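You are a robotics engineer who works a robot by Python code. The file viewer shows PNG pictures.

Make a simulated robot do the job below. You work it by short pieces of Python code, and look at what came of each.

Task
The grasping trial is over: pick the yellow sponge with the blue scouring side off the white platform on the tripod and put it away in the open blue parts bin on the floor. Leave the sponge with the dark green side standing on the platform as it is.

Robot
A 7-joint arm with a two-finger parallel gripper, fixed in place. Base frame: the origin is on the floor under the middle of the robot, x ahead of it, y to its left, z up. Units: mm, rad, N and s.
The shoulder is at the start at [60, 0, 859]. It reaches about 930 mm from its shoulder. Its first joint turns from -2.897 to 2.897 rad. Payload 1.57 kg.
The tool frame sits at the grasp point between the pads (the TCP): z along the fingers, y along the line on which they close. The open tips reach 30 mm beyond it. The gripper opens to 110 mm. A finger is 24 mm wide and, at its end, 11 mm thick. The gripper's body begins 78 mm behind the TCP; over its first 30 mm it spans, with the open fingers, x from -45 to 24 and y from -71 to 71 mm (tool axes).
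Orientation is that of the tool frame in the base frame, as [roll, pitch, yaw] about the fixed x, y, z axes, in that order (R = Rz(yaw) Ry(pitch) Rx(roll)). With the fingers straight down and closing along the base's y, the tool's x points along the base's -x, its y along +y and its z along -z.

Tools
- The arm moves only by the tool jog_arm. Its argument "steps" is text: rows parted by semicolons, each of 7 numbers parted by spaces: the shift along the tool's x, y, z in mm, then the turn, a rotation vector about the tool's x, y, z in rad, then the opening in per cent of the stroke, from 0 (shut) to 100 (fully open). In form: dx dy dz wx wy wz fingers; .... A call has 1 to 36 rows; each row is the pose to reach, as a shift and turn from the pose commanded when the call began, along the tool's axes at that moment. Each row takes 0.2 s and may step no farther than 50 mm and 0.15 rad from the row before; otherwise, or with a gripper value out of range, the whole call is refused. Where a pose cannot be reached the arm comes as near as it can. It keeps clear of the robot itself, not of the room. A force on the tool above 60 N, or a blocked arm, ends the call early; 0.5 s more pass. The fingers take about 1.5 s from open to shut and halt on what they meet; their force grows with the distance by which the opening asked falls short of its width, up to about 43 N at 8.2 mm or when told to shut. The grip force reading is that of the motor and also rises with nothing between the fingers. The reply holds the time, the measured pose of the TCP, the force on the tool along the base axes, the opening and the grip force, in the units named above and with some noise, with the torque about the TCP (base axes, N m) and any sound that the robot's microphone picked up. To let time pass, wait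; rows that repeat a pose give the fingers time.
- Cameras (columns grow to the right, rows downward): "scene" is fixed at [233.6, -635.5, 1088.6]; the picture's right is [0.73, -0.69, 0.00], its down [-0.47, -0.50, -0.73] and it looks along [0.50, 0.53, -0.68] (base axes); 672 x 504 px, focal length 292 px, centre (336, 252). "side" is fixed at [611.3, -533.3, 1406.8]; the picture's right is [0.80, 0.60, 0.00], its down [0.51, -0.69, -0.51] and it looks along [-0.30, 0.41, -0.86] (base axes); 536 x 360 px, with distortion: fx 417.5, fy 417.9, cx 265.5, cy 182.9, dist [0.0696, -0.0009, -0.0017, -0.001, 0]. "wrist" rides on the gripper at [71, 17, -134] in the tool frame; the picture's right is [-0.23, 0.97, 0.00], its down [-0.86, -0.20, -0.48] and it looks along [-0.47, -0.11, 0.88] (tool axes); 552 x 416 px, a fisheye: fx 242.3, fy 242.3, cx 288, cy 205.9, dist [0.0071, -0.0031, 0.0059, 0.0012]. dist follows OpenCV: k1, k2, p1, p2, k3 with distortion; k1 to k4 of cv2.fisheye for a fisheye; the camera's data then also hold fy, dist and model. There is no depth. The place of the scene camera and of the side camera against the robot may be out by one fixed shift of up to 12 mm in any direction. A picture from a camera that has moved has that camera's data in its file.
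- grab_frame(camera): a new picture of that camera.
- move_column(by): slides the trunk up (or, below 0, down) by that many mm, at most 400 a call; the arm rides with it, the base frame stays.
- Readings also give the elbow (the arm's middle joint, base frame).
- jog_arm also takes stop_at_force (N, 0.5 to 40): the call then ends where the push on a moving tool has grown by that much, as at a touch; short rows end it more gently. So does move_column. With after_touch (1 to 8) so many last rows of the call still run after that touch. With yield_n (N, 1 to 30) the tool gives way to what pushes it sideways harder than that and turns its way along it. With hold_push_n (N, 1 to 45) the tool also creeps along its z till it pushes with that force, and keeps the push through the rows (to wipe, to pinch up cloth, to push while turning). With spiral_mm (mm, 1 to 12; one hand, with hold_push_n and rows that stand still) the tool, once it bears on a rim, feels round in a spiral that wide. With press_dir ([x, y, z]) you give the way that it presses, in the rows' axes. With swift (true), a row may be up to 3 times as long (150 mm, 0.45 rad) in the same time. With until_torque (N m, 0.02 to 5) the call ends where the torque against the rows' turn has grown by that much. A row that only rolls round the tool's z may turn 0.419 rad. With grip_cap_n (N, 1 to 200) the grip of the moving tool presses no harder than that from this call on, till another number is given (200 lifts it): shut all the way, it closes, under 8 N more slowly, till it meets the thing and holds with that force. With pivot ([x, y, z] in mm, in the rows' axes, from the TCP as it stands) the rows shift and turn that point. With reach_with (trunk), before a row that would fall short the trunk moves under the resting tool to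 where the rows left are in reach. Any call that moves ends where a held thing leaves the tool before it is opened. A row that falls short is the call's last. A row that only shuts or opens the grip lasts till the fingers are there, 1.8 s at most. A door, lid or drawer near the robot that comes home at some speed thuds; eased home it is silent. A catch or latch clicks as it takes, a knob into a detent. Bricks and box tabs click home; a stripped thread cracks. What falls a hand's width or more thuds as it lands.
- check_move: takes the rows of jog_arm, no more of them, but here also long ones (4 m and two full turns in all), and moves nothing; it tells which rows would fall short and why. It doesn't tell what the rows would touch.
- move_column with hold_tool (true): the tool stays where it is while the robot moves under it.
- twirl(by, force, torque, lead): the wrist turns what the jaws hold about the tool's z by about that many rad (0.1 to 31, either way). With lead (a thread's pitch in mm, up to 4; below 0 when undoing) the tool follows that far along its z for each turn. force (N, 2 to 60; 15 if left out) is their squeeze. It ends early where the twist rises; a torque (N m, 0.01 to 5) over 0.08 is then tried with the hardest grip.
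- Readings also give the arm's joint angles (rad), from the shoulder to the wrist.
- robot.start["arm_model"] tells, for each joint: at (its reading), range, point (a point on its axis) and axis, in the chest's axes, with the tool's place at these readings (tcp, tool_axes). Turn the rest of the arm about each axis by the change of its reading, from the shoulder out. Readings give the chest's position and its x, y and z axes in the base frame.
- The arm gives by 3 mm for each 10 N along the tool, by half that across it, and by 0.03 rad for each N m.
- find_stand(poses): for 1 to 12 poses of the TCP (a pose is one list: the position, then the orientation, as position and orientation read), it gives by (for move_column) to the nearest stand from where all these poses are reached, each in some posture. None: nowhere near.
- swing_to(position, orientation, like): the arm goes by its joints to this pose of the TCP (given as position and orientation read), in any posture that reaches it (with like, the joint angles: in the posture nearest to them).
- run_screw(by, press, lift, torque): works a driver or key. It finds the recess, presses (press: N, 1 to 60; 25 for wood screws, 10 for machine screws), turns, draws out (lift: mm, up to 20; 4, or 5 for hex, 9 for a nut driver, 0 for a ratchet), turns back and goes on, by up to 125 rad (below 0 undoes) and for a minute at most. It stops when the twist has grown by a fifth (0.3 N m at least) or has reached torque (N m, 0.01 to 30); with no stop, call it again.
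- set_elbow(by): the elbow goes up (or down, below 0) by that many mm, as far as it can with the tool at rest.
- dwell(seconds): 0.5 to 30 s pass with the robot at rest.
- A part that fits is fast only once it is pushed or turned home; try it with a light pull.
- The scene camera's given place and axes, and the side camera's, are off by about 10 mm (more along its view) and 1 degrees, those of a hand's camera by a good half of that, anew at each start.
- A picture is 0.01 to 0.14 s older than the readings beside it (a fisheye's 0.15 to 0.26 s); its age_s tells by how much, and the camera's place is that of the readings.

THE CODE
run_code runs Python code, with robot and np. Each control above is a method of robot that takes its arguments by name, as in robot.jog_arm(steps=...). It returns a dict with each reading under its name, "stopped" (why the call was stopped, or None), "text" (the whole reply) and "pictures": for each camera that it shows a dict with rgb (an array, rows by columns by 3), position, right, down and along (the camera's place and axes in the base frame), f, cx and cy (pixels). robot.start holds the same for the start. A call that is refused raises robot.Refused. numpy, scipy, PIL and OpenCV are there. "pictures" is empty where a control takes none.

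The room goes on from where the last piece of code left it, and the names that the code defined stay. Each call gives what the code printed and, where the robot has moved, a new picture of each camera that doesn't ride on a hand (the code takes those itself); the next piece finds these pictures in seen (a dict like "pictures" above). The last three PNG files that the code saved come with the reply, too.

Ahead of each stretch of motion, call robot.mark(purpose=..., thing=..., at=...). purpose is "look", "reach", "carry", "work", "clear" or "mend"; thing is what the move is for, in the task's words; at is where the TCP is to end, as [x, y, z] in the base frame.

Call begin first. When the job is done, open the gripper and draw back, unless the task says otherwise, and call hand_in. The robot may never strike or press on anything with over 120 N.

Request:
begin()

```text
The code runs in /workdir/runs/start0.
t: 0.0
position: [323.9, -262.4, 906.7]
orientation: [3.14, -0.001, -3.141]
force: [-0.3, -0.1, -0.1]
moment: [0.0, 0.01, 0.0]
finger_gap: 110.0
grasp_force: 0.1
joint angles: [0.782, -0.272, 0.302, 1.677, 0.0, 1.435, -0.782]
elbow: [59.3, -0.6, 1161.8]
trunk travel left (down, up): [-266.0, 324.0]
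chest position: [0.7, -0.0, 859.0]
chest axes: [[1.0, 0.0, 0.0], [0.0, 1.0, 0.0], [0.0, 0.0, 1.0]]
at 0 s; pictures: scene, side
```

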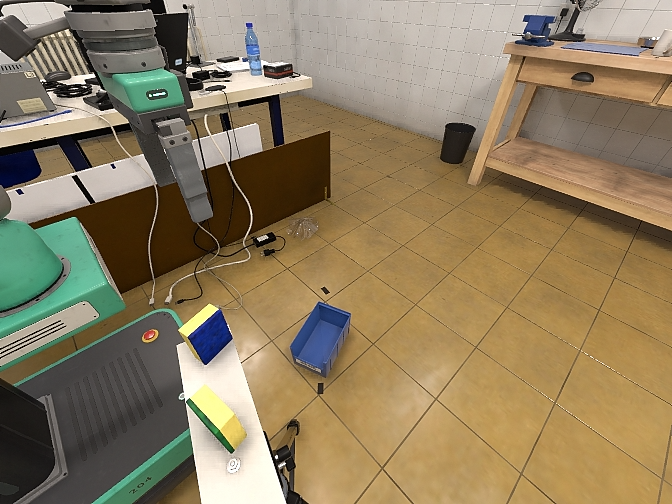

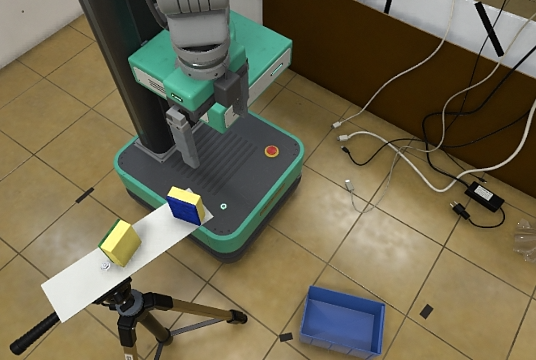

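```python
from PIL import Image
import cv2
print({k:v for k,v in robot.start.items() if k!='pictures'})
P={}
for c in ['scene','side','wrist']:
    r=robot.grab_frame(camera=c)
    p=r['pictures'][c]; P[c]=p
    print(c,{k:v for k,v in p.items() if k!='rgb'})
def crop(p,box,s,name):
    im=Image.fromarray(p['rgb']).crop(box); im=im.resize((im.width*s,im.height*s),Image.BICUBIC); im.save(name)
crop(P['scene'],(160,280,380,504),5,'a.png')
crop(P['side'],(30,160,250,340),5,'b.png')
crop(P['wrist'],(0,0,552,416),2,'c.png')
```

```text
{'stopped': None, 'text': 't: 0.0\nposition: [323.9, -262.4, 906.7]\norientation: [3.14, -0.001, -3.141]\nforce: [-0.3, -0.1, -0.1]\nmoment: [0.0, 0.01, 0.0]\nfinger_gap: 110.0\ngrasp_force: 0.1\njoint angles: [0.782, -0.272, 0.302, 1.677, 0.0, 1.435, -0.782]\nelbow: [59.3, -0.6, 1161.8]\ntrunk travel left (down, up): [-266.0, 324.0]\nchest position: [0.7, -0.0, 859.0]\nchest axes: [[1.0, 0.0, 0.0], [0.0, 1.0, 0.0], [0.0, 0.0, 1.0]]', 't': 0.0, 'position': [323.9, -262.4, 906.7], 'orientation': [3.14, -0.001, -3.141], 'force': [-0.3, -0.1, -0.1], 'moment': [0.0, 0.01, 0.0], 'finger_gap': 110.0, 'grasp_force': 0.1, 'joint angles': [0.782, -0.272, 0.302, 1.677, 0.0, 1.435, -0.782], 'elbow': [59.3, -0.6, 1161.8], 'trunk travel left (down, up)': [-266.0, 324.0], 'chest position': [0.7, -0.0, 859.0], 'chest axes': [[1.0, 0.0, 0.0], [0.0, 1.0, 0.0], [0.0, 0.0, 1.0]], 'arm_model': {'at': [0.78261, -0.2714, 0.30142, 1.67656, 0.0, 1.43501, -0.78243], 'range': [[-2.86234, 2.86234], [-1.46608, 2.05949], [-0.45379, 1.65806], [0.03491, 2.56563], [-1.46608, 1.46608], [-2.00713, 2.00713], [-3.00197, 3.00197]], 'point': [[60.0, 0.0, -164.0], [60.0, 0.0, 0.1], [30.3, 29.6, 150.7], [59.9, 0.1, 306.0], [269.2, -208.0, 303.1], [323.5, -262.0, 292.6], [323.5, -262.0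, 222.6]], 'axis': [[0.0, 0.0, -1.0], [0.7051, 0.7091, 0.0], [0.7051, 0.7091, 0.0], [0.7051, 0.7091, 0.0], [-0.096, 0.0954, -0.9908], [0.705, 0.7092, 0.0], [0.0, 0.0, -1.0]], 'slides': [False, False, False, False, False, False, False], 'tcp': [323.5, -262.0, 49.6], 'tool_axes': [[-1.0, 0.0, 0.0], [0.0, 1.0, 0.0], [0.0, 0.0, -1.0]]}}
scene {'position': array([ 233.6, -635.5, 1088.6]), 'right': array([ 0.7284, -0.6851,  0.    ]), 'down': array([-0.4667, -0.4961, -0.7322]), 'along': array([ 0.5016,  0.5333, -0.6811]), 'f': 291.8, 'cx': 336.0, 'cy': 252.0, 'age_s': 0.015}
side {'position': array([ 611.3, -533.3, 1406.8]), 'right': array([0.8025, 0.5966, 0.    ]), 'down': array([ 0.513 , -0.6901, -0.5105]), 'along': array([-0.3046,  0.4097, -0.8599]), 'f': 417.5, 'cx': 265.5, 'cy': 182.9, 'fy': 417.9, 'dist': array([ 0.0696, -0.0009, -0.0017, -0.001 ,  0.    ]), 'model': 'radial', 'age_s': 0.047}
wrist {'position': array([ 252. , -245. , 1042.9]), 'right': array([2.282e-01, 9.736e-01, 4.000e-04]), 'down': array([ 0.8549, -0.2006,  0.4785]), 'along': array([ 0.4659, -0.1089, -0.8782]), 'f': 242.3, 'cx': 288.0, 'cy': 205.9, 'fy': 242.3, 'dist': array([ 0.0071, -0.0031,  0.0059,  0.0012]), 'model': 'fisheye', 'age_s': 0.208}
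at 0 s; pictures: a.png, b.png, c.png
```

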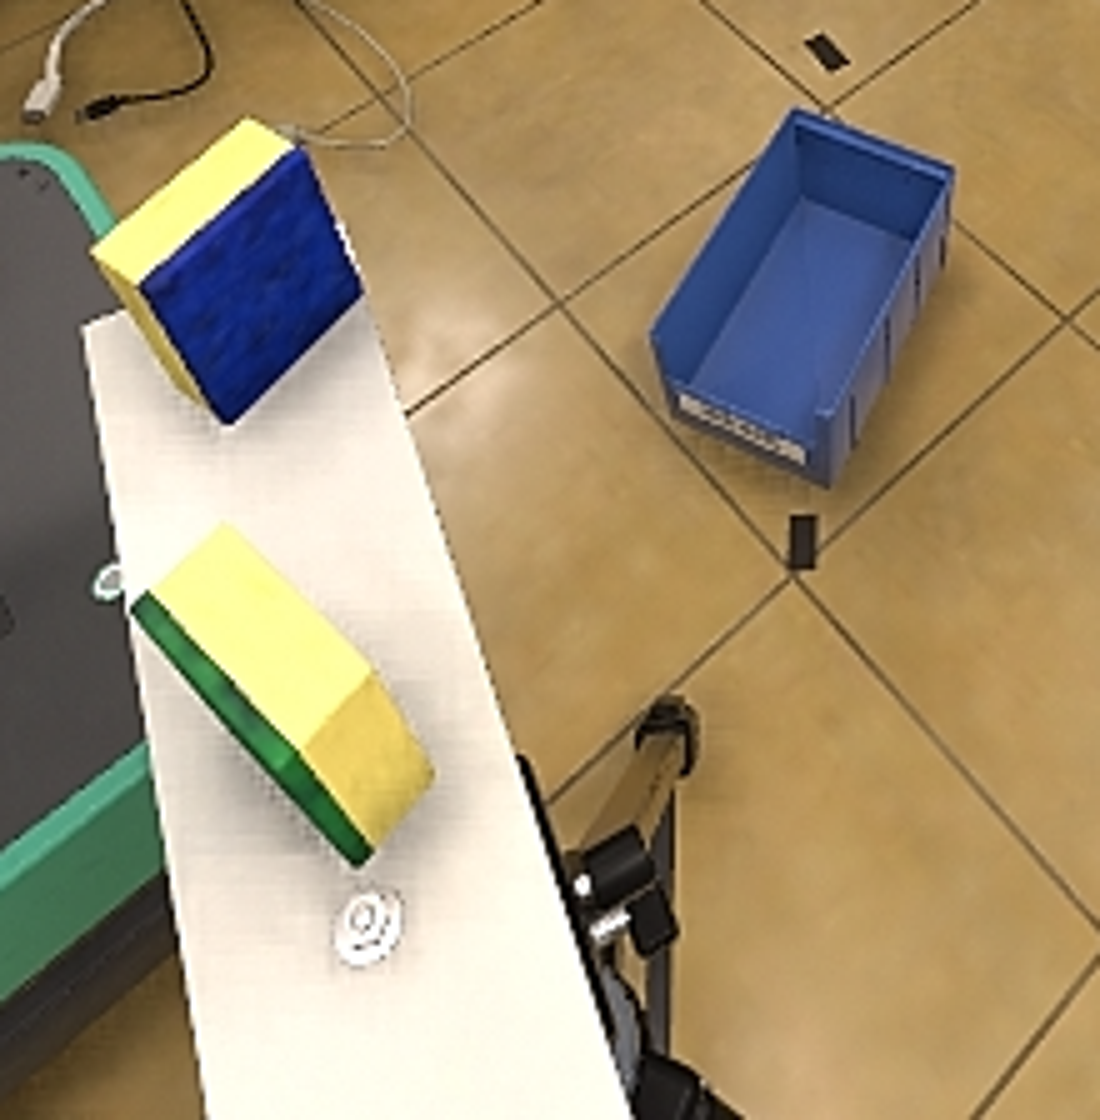

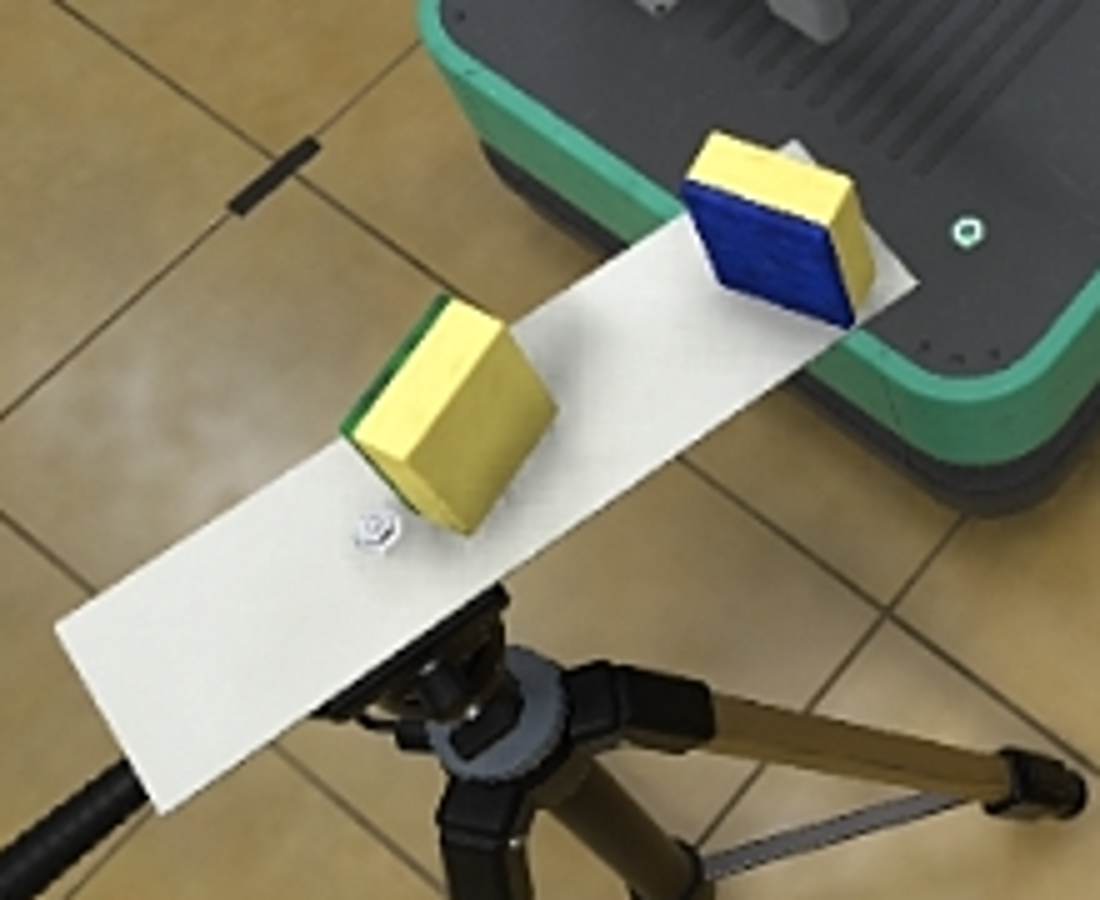

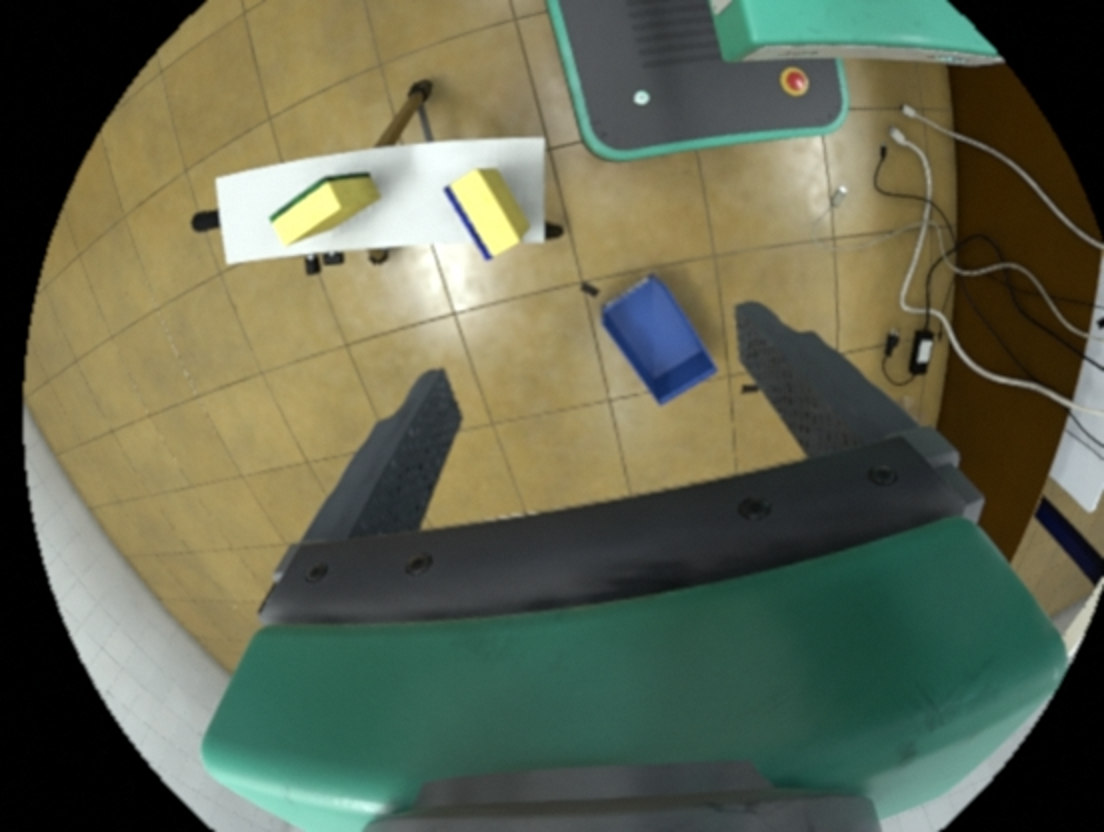

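```python
crop(P['wrist'],(190,55,290,145),10,'a.png')
crop(P['wrist'],(280,120,390,220),10,'b.png')
crop(P['side'],(270,270,440,360),7,'c.png')
```

```text
at 0 s; pictures: a.png, b.png, c.png
```

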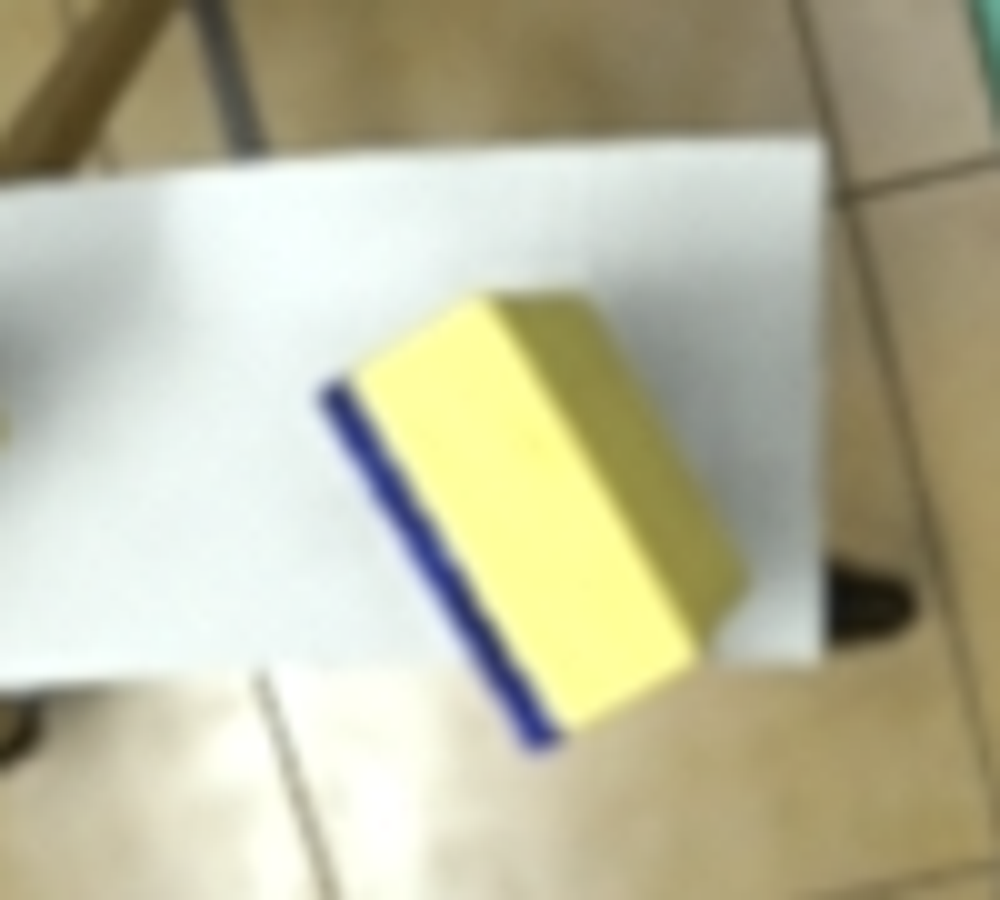

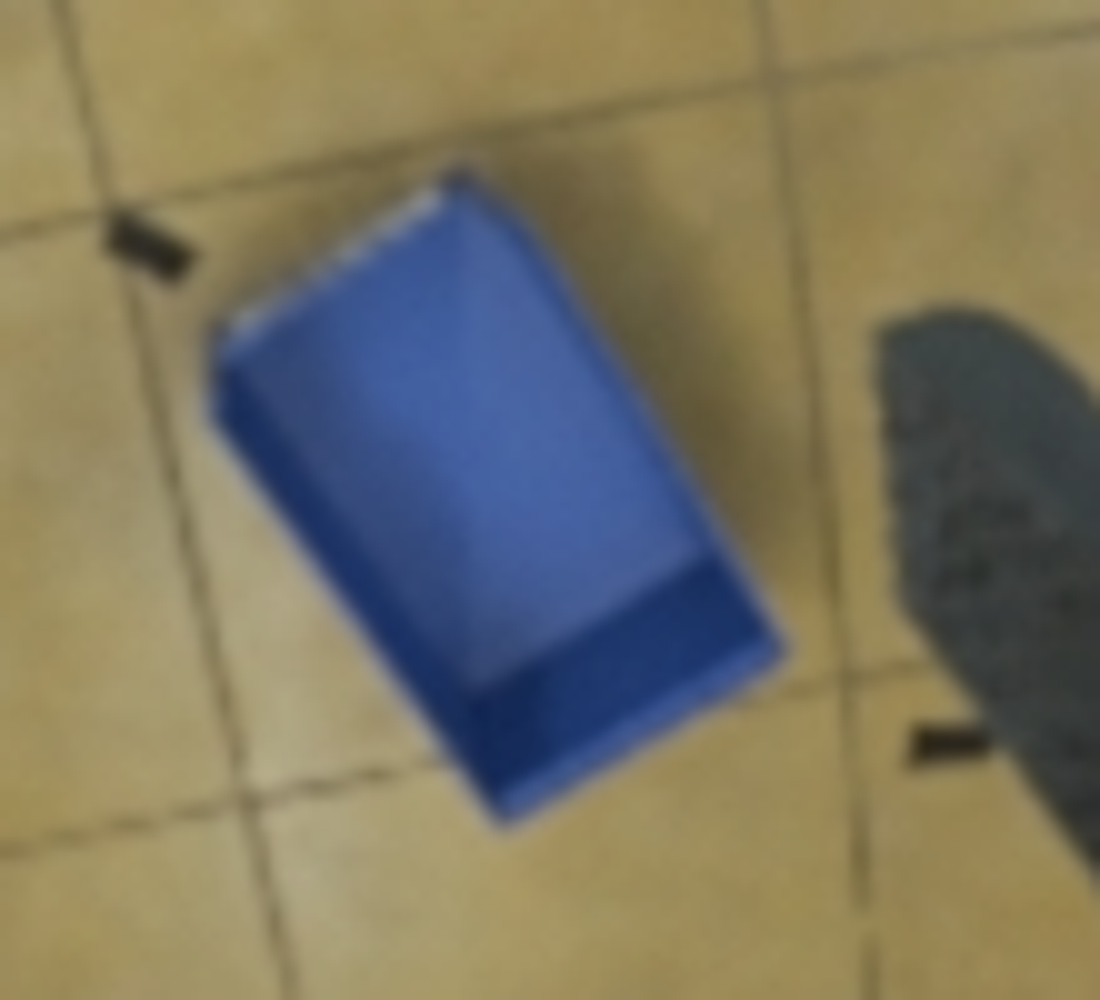

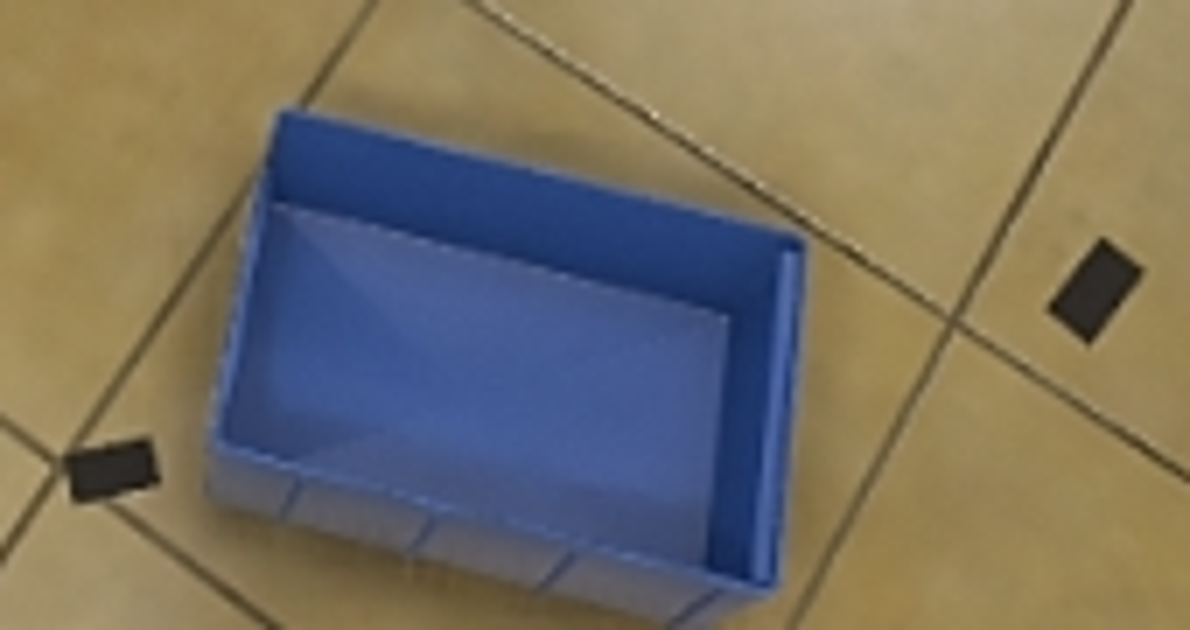

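```python
from scipy.spatial.transform import Rotation as Rot
from scipy.optimize import least_squares
def K(p): return np.array([[p['f'],0,p['cx']],[0,p.get('fy',p['f']),p['cy']],[0,0,1.]])
def Rc(p): return np.array([p['right'],p['down'],p['along']]).T
def ray(p,uv):
    uv=np.array(uv,float).reshape(1,1,2)
    if p.get('model')=='fisheye': n=cv2.fisheye.undistortPoints(uv,K(p),np.array(p['dist'],float)).ravel()
    else: n=cv2.undistortPoints(uv,K(p),np.array(p.get('dist',np.zeros(5)),float)).ravel()
    d=Rc(p)@np.array([n[0],n[1],1]); return d/np.linalg.norm(d)
def proj(p,X):
    Xc=((np.atleast_2d(X)-p['position'])@Rc(p)).reshape(-1,1,3).astype(float)
    if p.get('model')=='fisheye': uv,_=cv2.fisheye.projectPoints(Xc,np.zeros(3),np.zeros(3),K(p),np.array(p['dist'],float))
    else: uv,_=cv2.projectPoints(Xc,np.zeros(3),np.zeros(3),K(p),np.array(p.get('dist',np.zeros(5)),float))
    return uv.reshape(-1,2)
def tri(obs,PP):
    A=np.zeros((3,3));b=np.zeros(3)
    for c,uv in obs.items():
        d=ray(PP[c],uv);M=np.eye(3)-np.outer(d,d);A+=M;b+=M@PP[c]['position']
    return np.linalg.solve(A,b)
sc=lambda x,y:(160+x/5,280+y/5); sd=lambda x,y:(30+x/5,160+y/5); sb=lambda x,y:(270+x/7,270+y/7)
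wa=lambda x,y:(190+x/10,55+y/10); wb=lambda x,y:(280+x/10,120+y/10); w2=lambda x,y:(x/2,y/2)
O={
'Y1':dict(scene=sc(138,284),side=sd(685,178),wrist=wa(345,374)),
'Y2':dict(scene=sc(295,146),side=sd(828,226),wrist=wa(568,732)),
'Y3':dict(scene=sc(247,117),side=sd(851,180),wrist=wa(697,660)),
'Y4':dict(scene=sc(92,251),side=sd(714,130),wrist=wa(482,293)),
'b1':dict(scene=sc(228,427),side=sd(720,285)),
'b2':dict(scene=sc(364,292),side=sd(850,330)),
'b3':dict(side=sd(877,275),wrist=wa(750,580)),
'C1':dict(scene=sc(82,328),side=sd(795,139),wrist=wa(822,141)),
'C2':dict(side=sd(918,283),wrist=wa(826,662)),
'C3':dict(side=sd(55,627),wrist=w2(217,178)),
'C4':dict(side=sd(162,816),wrist=w2(227,263)),
'G1':dict(scene=sc(226,520),side=sd(505,324),wrist=w2(340,205)),
'G2':dict(scene=sc(372,672),side=sd(403,462),wrist=w2(287,245)),
'T1':dict(scene=sc(803,542),side=sb(112,471),wrist=wb(150,247)),
'T2':dict(scene=sc(827,51),side=sb(1095,291)),
'X1':dict(scene=sc(793,574),side=sb(60,460),wrist=wb(113,212)),
'X2':dict(scene=sc(828,108),side=sb(955,322),wrist=wb(845,685)),
'B1':dict(scene=sc(793,108),side=sb(806,238),wrist=wb(792,655)),
'B2':dict(scene=sc(955,166),side=sb(778,592),wrist=wb(503,830)),
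'B3':dict(scene=sc(651,335),side=sb(281,110)),
'B4':dict(scene=sc(828,412),side=sb(215,440),wrist=wb(207,415)),
'Bf':dict(scene=sc(803,197),side=sb(728,318),wrist=wb(703,550)),
'btn':dict(scene=sc(110,582),side=sd(967,231),wrist=w2(641,98)),
'es':dict(scene=(150,335),side=(272,151),wrist=w2(795,80)),
}
names=list(O)
X0=np.array([tri(O[n],P) for n in names])
for n,X in zip(names,X0): print(n,X.round(1),[ (proj(P[c],X)[0]-uv).round(1).tolist() for c,uv in O[n].items()])
cams=['scene','side','wrist']
def adj(p,v):
    q=dict(p);R=Rot.from_rotvec(v[3:]).as_matrix()
    q['position']=p['position']+v[:3]
    for k in['right','down','along']:q[k]=R@p[k]
    return q
def res(v):
    PP={c:adj(P[c],v[6*i:6*i+6]) for i,c in enumerate(cams)}
    X=v[18:].reshape(-1,3);r=[]
    for n,x in zip(names,X):
        for c,uv in O[n].items(): r+=list((proj(PP[c],x)[0]-uv)/0.6)
        if n[0] in 'TX': r.append(x[2]/1)
    for i,c in enumerate(cams):
        s=(4,0.007) if c=='wrist' else (9,0.012)
        r+=list(v[6*i:6*i+3]/s[0])+list(v[6*i+3:6*i+6]/s[1])
    d=dict(zip(names,X))
    for g in (['Y1','Y2','Y3','Y4'],['C1','C2','C3','C4','b1','b2','b3'],['B1','B2','B3','B4']):
        z=np.array([d[k][2] for k in g]); r+=list((z-z.mean())/1.5)
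    return np.array(r)
s=least_squares(res,np.r_[np.zeros(18),X0.ravel()],loss='soft_l1',x_scale='jac')
print(s.x[:18].reshape(3,6).round(3),s.cost)
PA={c:adj(P[c],s.x[6*i:6*i+6]) for i,c in enumerate(cams)}
corr={c:s.x[6*i:6*i+6] for i,c in enumerate(cams)}
W=dict(zip(names,s.x[18:].reshape(-1,3)))
for n in names: print(n,W[n].round(1),[ (proj(PA[c],W[n])[0]-uv).round(1).tolist() for c,uv in O[n].items()])
```

```text
Y1 [ 235.  -331.6  715.9] [[3.3, 0.3], [2.3, -1.9], [-3.1, -2.3]]
Y2 [ 291.  -315.5  714.7] [[3.0, -0.5], [1.8, -1.6], [-2.8, -2.9]]
Y3 [ 285.3 -295.8  715.8] [[3.2, -0.6], [1.9, -1.7], [-3.1, -3.2]]
Y4 [ 229.7 -310.6  715.6] [[3.0, -0.1], [2.1, -1.3], [-3.0, -2.6]]
b1 [ 234.1 -339.1  638.8] [[3.1, 1.0], [-0.1, -2.5]]
b2 [ 289.2 -322.5  635.6] [[2.4, 0.8], [-0.0, -2.1]]
b3 [ 286.5 -296.5  632.6] [[2.2, -0.5], [-2.5, -1.1]]
C1 [ 214.7 -266.8  633.9] [[3.2, -0.4], [2.0, -1.6], [-2.9, -2.7]]
C2 [ 302.9 -288.4  632.8] [[2.6, -0.7], [-3.0, -1.2]]
C3 [ 133.1 -587.4  620.9] [[2.1, 0.6], [-1.3, -0.9]]
C4 [ 220.7 -608.3  624. ] [[2.0, 0.4], [-1.3, -0.7]]
G1 [ 223.2 -413.   714.5] [[4.0, 1.4], [2.3, -2.6], [-2.3, -1.2]]
G2 [ 233.3 -469.5  712.2] [[5.2, 1.2], [3.3, -2.9], [-2.7, -1.9]]
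T1 [ 506.3 -276.8   -7.3] [[2.6, -1.4], [0.8, -1.6], [-1.0, -2.0]]
T2 [832.1  74.3 -33.1] [[0.4, 0.2], [-0.0, -0.7]]
X1 [ 485.4 -289.    -3.3] [[2.5, -1.7], [0.8, -1.2], [-1.0, -2.2]]
X2 [783.    8.1  -0.8] [[1.7, -2.0], [0.2, -0.4], [-0.9, -2.4]]
B1 [701.6 -43.8 120. ] [[1.9, -2.0], [0.4, -0.7], [-1.0, -2.6]]
B2 [ 757.9 -177.7  120.2] [[2.1, -1.9], [-0.0, -0.9], [-0.6, -2.3]]
B3 [ 486.2 -128.8  108.7] [[1.1, 0.5], [0.1, -1.4]]
B4 [ 543.9 -266.   127.9] [[2.5, -1.6], [0.8, -1.5], [-1.1, -2.3]]
Bf [697.9 -54.5   4.5] [[1.8, -1.6], [0.3, -0.8], [-0.8, -2.1]]
btn [ 151.4 -125.4  262.7] [[3.5, -0.9], [1.4, -1.7], [-1.8, -2.2]]
es [150.7 130.3 265.3] [[2.0, -0.7], [1.4, -1.5], [-2.1, -1.8]]
[[ 1.602e+00 -8.820e+00  2.599e+00  4.000e-03 -1.300e-02  1.000e-03]
 [ 2.819e+00  1.783e+00 -2.154e+00  2.000e-03  1.000e-03 -1.100e-02]
 [-8.620e-01  9.230e-01 -5.320e-01 -4.000e-03  2.000e-03  1.000e-03]] 8.751487080071051
Y1 [ 237.9 -329.5  712.6] [[-0.0, 0.1], [0.0, 0.0], [0.0, 0.1]]
Y2 [ 294.5 -313.6  712. ] [[-0.1, -0.2], [-0.1, 0.2], [-0.0, -0.0]]
Y3 [ 288.9 -293.5  712.5] [[0.3, -0.1], [0.0, 0.0], [-0.0, -0.3]]
Y4 [ 232.6 -308.4  712.2] [[-0.1, -0.2], [-0.2, 0.5], [0.1, -0.1]]
b1 [ 238.6 -333.4  630.1] [[0.2, 0.2], [0.1, -0.3]]
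b2 [ 295.4 -318.3  630.2] [[-0.0, 0.1], [0.1, 0.0]]
b3 [ 287.8 -293.4  630.1] [[-0.2, 0.2], [0.2, 0.0]]
C1 [ 217.7 -264.1  629.9] [[0.1, -0.2], [-0.1, 0.1], [-0.0, -0.3]]
C2 [ 304.4 -285.2  630. ] [[0.4, -0.1], [-0.3, -0.1]]
C3 [ 137.1 -579.6  629.5] [[0.0, -0.2], [-0.1, 0.1]]
C4 [ 222.5 -601.9  629.9] [[-0.1, -0.1], [0.1, 0.1]]
G1 [ 226.1 -411.7  712. ] [[-0.2, 0.2], [-0.3, -0.2], [0.4, 1.1]]
G2 [ 235.9 -468.8  709.5] [[0.0, 0.1], [0.5, -0.0], [-0.3, -0.1]]
T1 [ 5.117e+02 -2.780e+02 -1.000e-01] [[-0.0, 0.0], [-0.0, -0.2], [-0.1, 0.2]]
T2 [835.9  59.9   0. ] [[0.0, 0.1], [0.0, -0.0]]
X1 [ 491.  -289.3    0. ] [[-0.3, -0.1], [0.1, 0.4], [-0.0, -0.2]]
X2 [790.6   8.1   0. ] [[-0.1, -0.0], [0.1, 0.1], [-0.0, -0.2]]
B1 [707.8 -45.2 124.3] [[0.1, -0.4], [-0.1, -0.1], [-0.3, 0.0]]
B2 [ 763.7 -179.1  124.4] [[0.1, -0.1], [-0.2, -0.0], [0.1, 0.1]]
B3 [ 496.2 -132.8  124.5] [[-0.1, -0.1], [-0.0, 0.1]]
B4 [ 550.2 -265.4  125. ] [[-0.0, 0.3], [0.4, 0.2], [0.1, -0.4]]
Bf [704.8 -55.1   7. ] [[-0.1, 0.1], [-0.0, 0.0], [0.1, 0.2]]
btn [ 155.5 -122.3  257.4] [[0.4, -0.0], [-0.2, -0.1], [0.1, -0.2]]
es [155.2 137.4 256.7] [[-0.0, 0.3], [-0.0, -0.5], [-0.0, 0.6]]
at 0 s; pictures: none, as the robot has not moved
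```

```python
def Rdown(a): return Rot.from_euler('xyz',[np.pi,0,np.pi+a])
cmd={'p':np.array(robot.start['position']),'R':Rot.from_euler('xyz',robot.start['orientation'])}
def rows(path):
    out=[]
    for p,R,g in path:
        d=cmd['R'].inv().apply(np.array(p)-cmd['p']); w=(cmd['R'].inv()*R).as_rotvec()
        out.append(' '.join(f'{x:.2f}' for x in d)+' '+' '.join(f'{x:.4f}' for x in w)+f' {g:.1f}')
    return '; '.join(out)
aS=np.arctan2(15.4,56.4); aB=np.arctan2(87,212.5)
S=np.array([264.1,-313.7,692]); B=np.array([629.5,-155.6,67])
e=lambda a:Rdown(a).as_euler('xyz').tolist()
print(robot.find_stand(poses=[S.tolist()+e(aS)])['text'])
print(robot.find_stand(poses=[B.tolist()+e(aB)])['text'])
print(robot.find_stand(poses=[[629.5,-155.6,55]+e(aB),[629.5,-155.6,260]+e(aB)])['text'])
print(robot.find_stand(poses=[S.tolist()+e(aS),[264,-314,770]+e(aS),[629.5,-155.6,55]+e(aB)])['text'])
print(robot.check_move(steps=rows([([264,-314,770],Rdown(aS),55),(S,Rdown(aS),55),([264,-314,750],Rdown(aS),55),([500,-210,720],Rdown(aS),55),([629,-155,500],Rdown(aB),55),([629,-155,330],Rdown(aB),55),([629,-155,230],Rdown(aB),55),(B,Rdown(aB),55)]))['text'])
```

```text
by: 0.0
by: None
by: None
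by: None
would fall short: row 7, 8 (row 7: joint 2 at its end (1 is at the shoulder); short by 22.0 mm and 0.0 rad; the last pose is in reach with the trunk moved by -200.0 mm; with reach_with the robot looks for a place from which the rows are in reach)
at 0 s; pictures: scene, side
```

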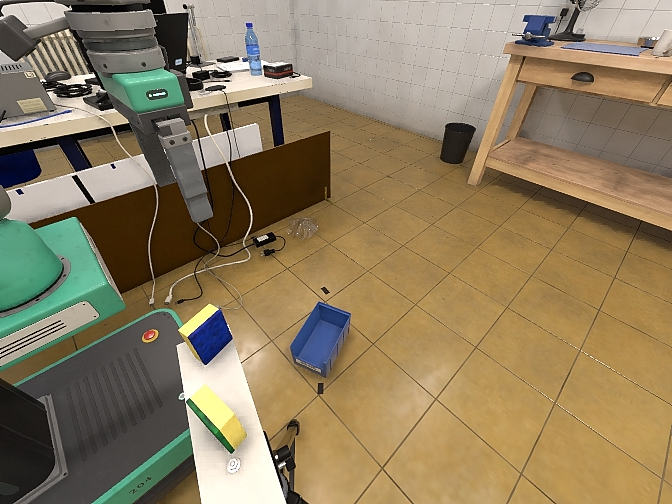

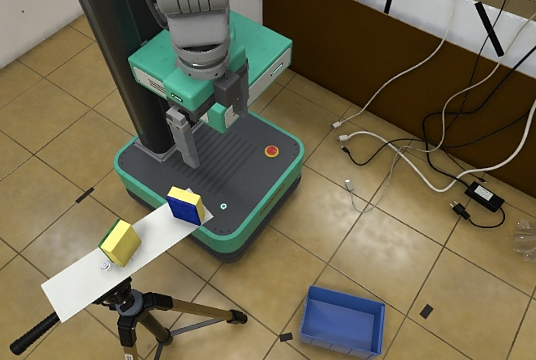

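```python
M=robot.start['arm_model']; q0=np.array(M['at']); rng=np.array(M['range'])
def fk(q,h=859):
    T=np.eye(4);pts=[]
    for i in range(7):
        a=np.array(M['axis'][i]);a=a/np.linalg.norm(a);p=np.array(M['point'][i])
        pts.append(T[:3,:3]@p+T[:3,3]+[0,0,h])
        R=Rot.from_rotvec(a*(q[i]-q0[i])).as_matrix();A=np.eye(4);A[:3,:3]=R;A[:3,3]=p-R@p;T=T@A
    return T[:3,:3]@np.array(M['tcp'])+T[:3,3]+[0,0,h],T[:3,:3]@np.array(M['tool_axes']).T,np.array(pts)
def ik(p,R,h,qi=q0):
    def f(q):
        x,r,_=fk(q,h);return np.r_[x-p,300*(Rot.from_matrix(r)*R.inv()).as_rotvec(),0.5*(q-qi)]
    s=least_squares(f,np.clip(qi,rng[:,0]+1e-3,rng[:,1]-1e-3),bounds=(rng[:,0],rng[:,1]));return s.x,np.linalg.norm(s.fun[:6])
for h in (700,659,620,595):
    q,er=ik(B,Rdown(aB),h);print(h,q.round(2),round(er,1));print(fk(q,h)[2].round(0).tolist())
for x,y,z in [(629,-155,67),(629,-155,100),(629,-155,150),(629,-155,260),(600,-168,67),(580,-176,67)]:
    print(x,y,z,robot.find_stand(poses=[[x,y,z]+e(aB)])['text'])
print(e(aB))
for n,o in {'ch1':dict(scene=(77,217),side=(292,41)),'ch2':dict(scene=(124,303),side=(290,64),wrist=w2(1000,60))}.items(): print(n,tri(o,PA))
crop(P['side'],(90,0,320,200),5,'a.png');crop(P['scene'],(0,180,220,400),4,'b.png')
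```

```text
700 [ 0.27  2.06 -0.1   0.33  0.    0.82 -0.66] 16.2
[[60.0, 0.0, 536.0], [60.0, 0.0, 700.0], [193.0, -36.0, 627.0], [320.0, -71.0, 533.0], [556.0, -135.0, 369.0], [612.0, -151.0, 318.0], [614.0, -151.0, 248.0]]
659 [ 0.27  1.94 -0.08  0.43  0.    0.86 -0.66] 0.0
[[60.0, 0.0, 495.0], [60.0, 0.0, 659.0], [201.0, -38.0, 603.0], [336.0, -75.0, 523.0], [573.0, -140.0, 360.0], [629.0, -156.0, 310.0], [629.0, -156.0, 240.0]]
620 [ 0.27  1.63  0.12  0.61  0.    0.78 -0.66] 0.0
[[60.0, 0.0, 456.0], [60.0, 0.0, 620.0], [211.0, -41.0, 611.0], [353.0, -80.0, 547.0], [577.0, -141.0, 365.0], [629.0, -156.0, 310.0], [629.0, -156.0, 240.0]]
595 [ 0.27  1.5   0.19  0.69  0.    0.77 -0.66] 0.0
[[60.0, 0.0, 431.0], [60.0, 0.0, 595.0], [210.0, -41.0, 606.0], [356.0, -81.0, 551.0], [578.0, -141.0, 366.0], [629.0, -156.0, 310.0], [629.0, -156.0, 240.0]]
629 -155 67 by: None
629 -155 100 by: None
629 -155 150 by: -200.0
629 -155 260 by: -200.0
600 -168 67 by: None
580 -176 67 by: -200.0
[3.1415926535897927, 0.0, -2.7529991094806774]
ch1 [177.37143303 182.47329864 687.38638241]
ch2 [139.07604265 258.41250856 478.82251411]
at 0 s; pictures: scene, side, a.png, b.png
```

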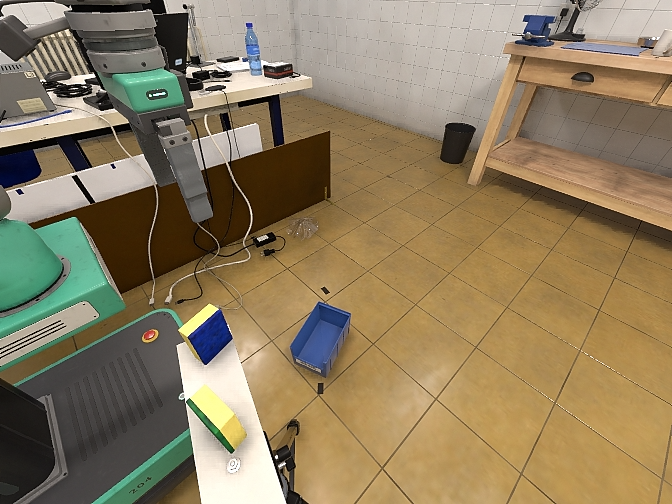

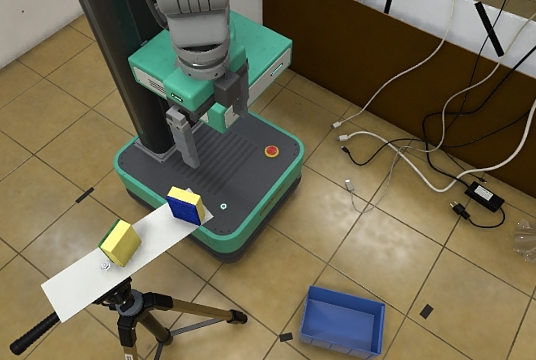

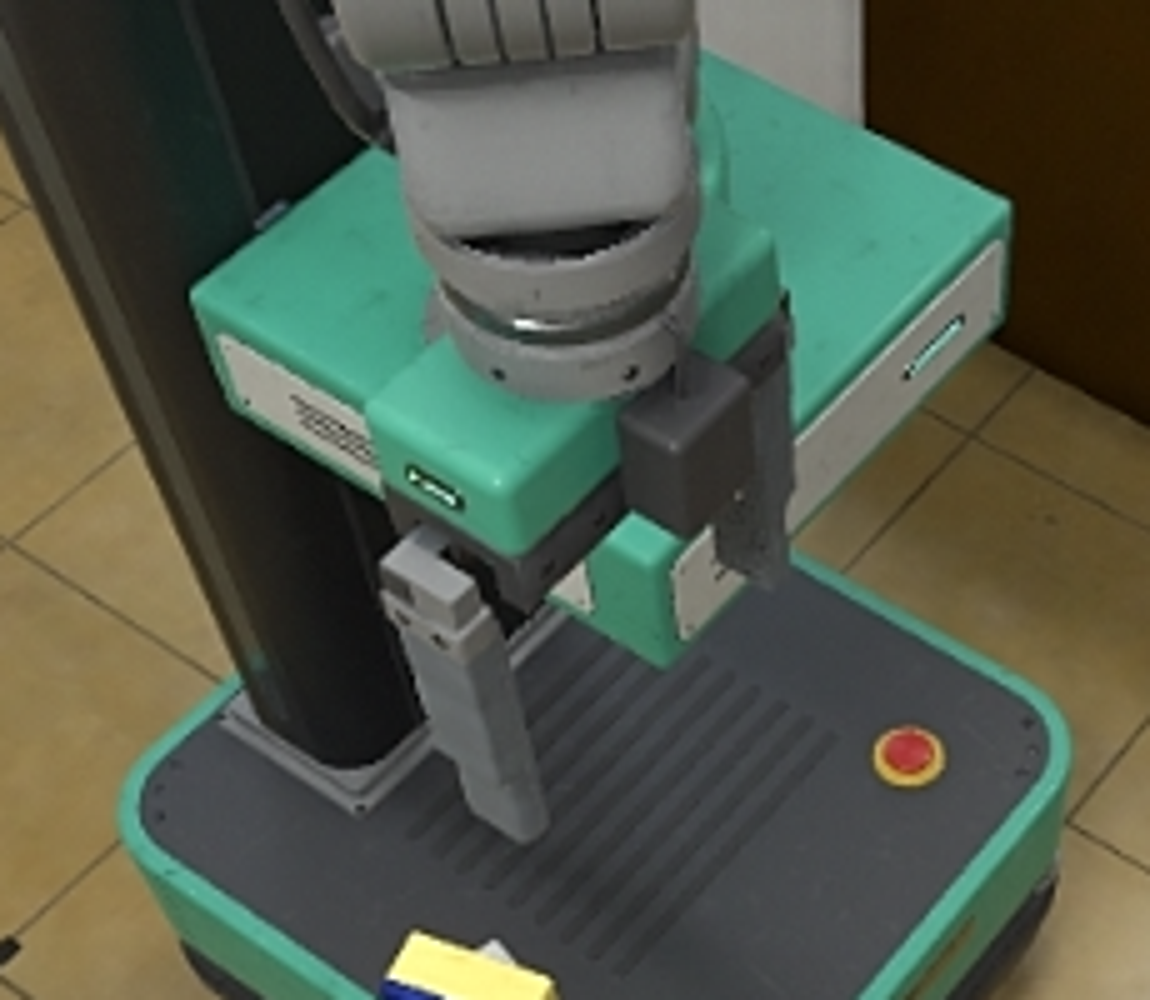

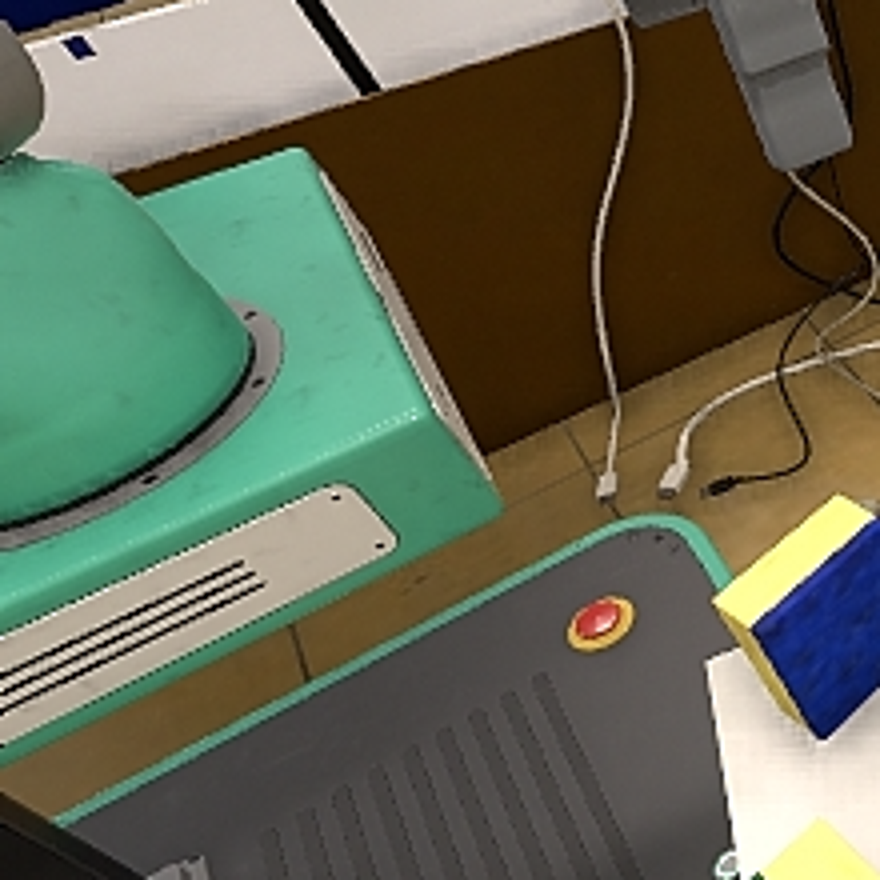

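```python
from scipy.spatial.transform import Slerp
from scipy.interpolate import PchipInterpolator
cmd['g']=100.
def curve(pts,R1,g1,n):
    pts=np.array([cmd['p']]+[np.array(p,float) for p in pts])
    s=np.r_[0,np.cumsum(np.linalg.norm(np.diff(pts,axis=0),axis=1))];s/=s[-1]
    f=PchipInterpolator(s,pts);sl=Slerp([0,1],Rot.concatenate([cmd['R'],R1]))
    t=np.arange(1,n+1)/n;u=np.clip(3*t**2-2*t**3,0,1)
    return [(f(x),sl(x),cmd['g']+(g1-cmd['g'])*x) for x in u]
def go(path,**kw):
    r=robot.jog_arm(steps=rows(path),**kw);print(r['text'])
    if r['stopped'] is None: cmd.update(p=np.array(path[-1][0],float),R=path[-1][1],g=path[-1][2])
    else: cmd.update(p=np.array(r['position']),R=Rot.from_euler('xyz',r['orientation']))
    return r
robot.mark(purpose='reach',thing='yellow sponge with the blue scouring side',at=S.tolist())
r=go(curve([[272,-307,810],[264.1,-313.7,765]],Rdown(aS),58,9))
w=robot.grab_frame(camera='wrist')['pictures']['wrist']
im=cv2.resize(w['rgb'],None,fx=2,fy=2,interpolation=cv2.INTER_CUBIC)
wA=adj(w,corr['wrist'])
for n in ['Y1','Y2','Y3','Y4','C1','C2']:
    u=proj(wA,W[n])[0]*2;cv2.circle(im,tuple(int(x) for x in u),3,(255,0,0),-1)
Rt=Rot.from_euler('xyz',r['orientation'])
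for sy in(-1,1):
  for sx in (-1,1):
    u=proj(wA,np.array(r['position'])+Rt.apply([sx*12,sy*r['finger_gap']/2,30]))[0]*2;cv2.circle(im,tuple(int(x) for x in u),3,(255,0,255),-1)
Image.fromarray(im).save('c.png')
```

```text
t: 2.5
position: [262.7, -313.4, 765.5]
orientation: [3.14, -0.001, -2.872]
force: [0.2, -0.5, 1.0]
moment: [0.0, -0.02, -0.04]
finger_gap: 62.6
grasp_force: 0.0
joint angles: [0.997, -0.25, 0.468, 1.855, -0.002, 1.072, -1.264]
elbow: [76.9, -26.0, 1154.4]
joints allow a turn about the tool's z of: [4.189, -1.745]
trunk travel left (down, up): [-266.0, 324.0]
chest position: [0.7, -0.0, 859.0]
chest axes: [[1.0, 0.0, 0.0001], [0.0, 1.0, 0.0], [-0.0001, 0.0, 1.0]]
at 3 s; pictures: scene, side, c.png
```

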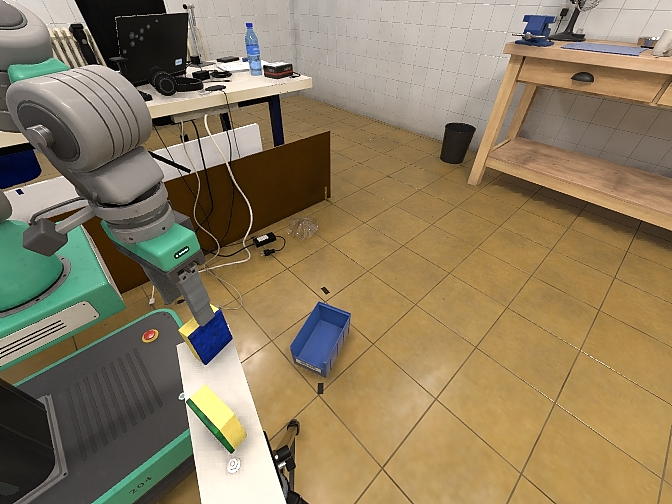

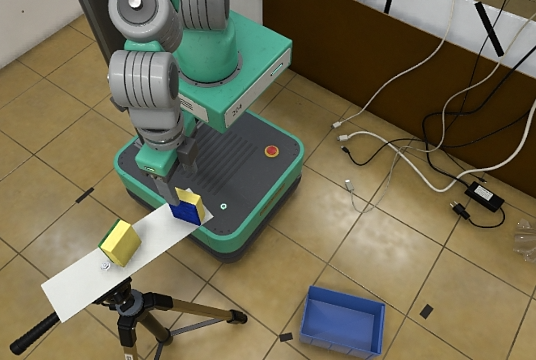

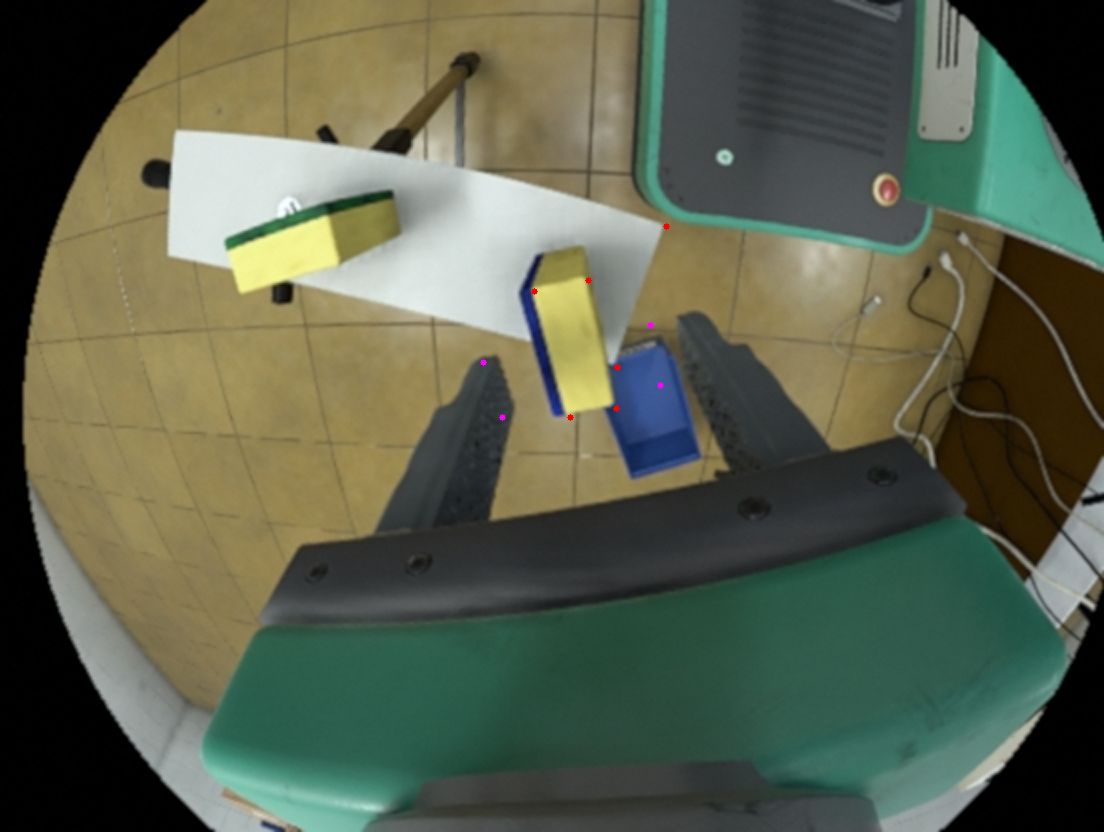

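```python
P2={}
for c in cams:
    r2=robot.grab_frame(camera=c);P2[c]=r2['pictures'][c]
print(r2['text'])
def over(p,pa,box,s,name,pos,Rt,gap):
    im=np.array(Image.fromarray(p['rgb']).crop(box).resize(((box[2]-box[0])*s,(box[3]-box[1])*s),Image.BICUBIC))
    im=(255*(im/255.)**0.7).astype(np.uint8)
    for sy in(-1,1):
      for sx in (-1,1):
        for t,col in((0,(255,0,255)),(11,(0,255,255))):
          u=(proj(pa,np.array(pos)+Rt.apply([sx*12,sy*(gap/2+t),30]))[0]-box[:2])*s;cv2.circle(im,tuple(int(x) for x in u),3,col,-1)
    return im
R0=Rot.from_euler('xyz',robot.start['orientation']);p0=robot.start['position']
a=over(P['scene'],PA['scene'],(140,130,240,240),6,'',p0,R0,110);b=over(P2['scene'],PA['scene'],(140,250,240,360),6,'',r['position'],Rt,62.6)
Image.fromarray(np.hstack([a,b])).save('a.png')
a=over(P['side'],PA['side'],(160,80,260,190),6,'',p0,R0,110);b=over(P2['side'],PA['side'],(125,130,225,240),6,'',r['position'],Rt,62.6)
Image.fromarray(np.hstack([a,b])).save('b.png')
a=over(P['wrist'],PA['wrist'],(170,120,430,280),4,'',p0,R0,110);b=over(P2['wrist'],adj(P2['wrist'],corr['wrist']),(170,120,430,280),4,'',r['position'],Rt,62.6)
Image.fromarray(np.vstack([a,b])).save('c.png')
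print(P2['wrist']['position'],Rt.inv().apply(P2['wrist']['position']-r['position']),R0.inv().apply(P['wrist']['position']-p0))
```

```text
taken
[ 190.7 -316.   899.9] [  70.22616761   16.88422852 -134.30312063] [  72.02583923   17.65939134 -136.10008957]
at 3 s; pictures: a.png, b.png, c.png
```

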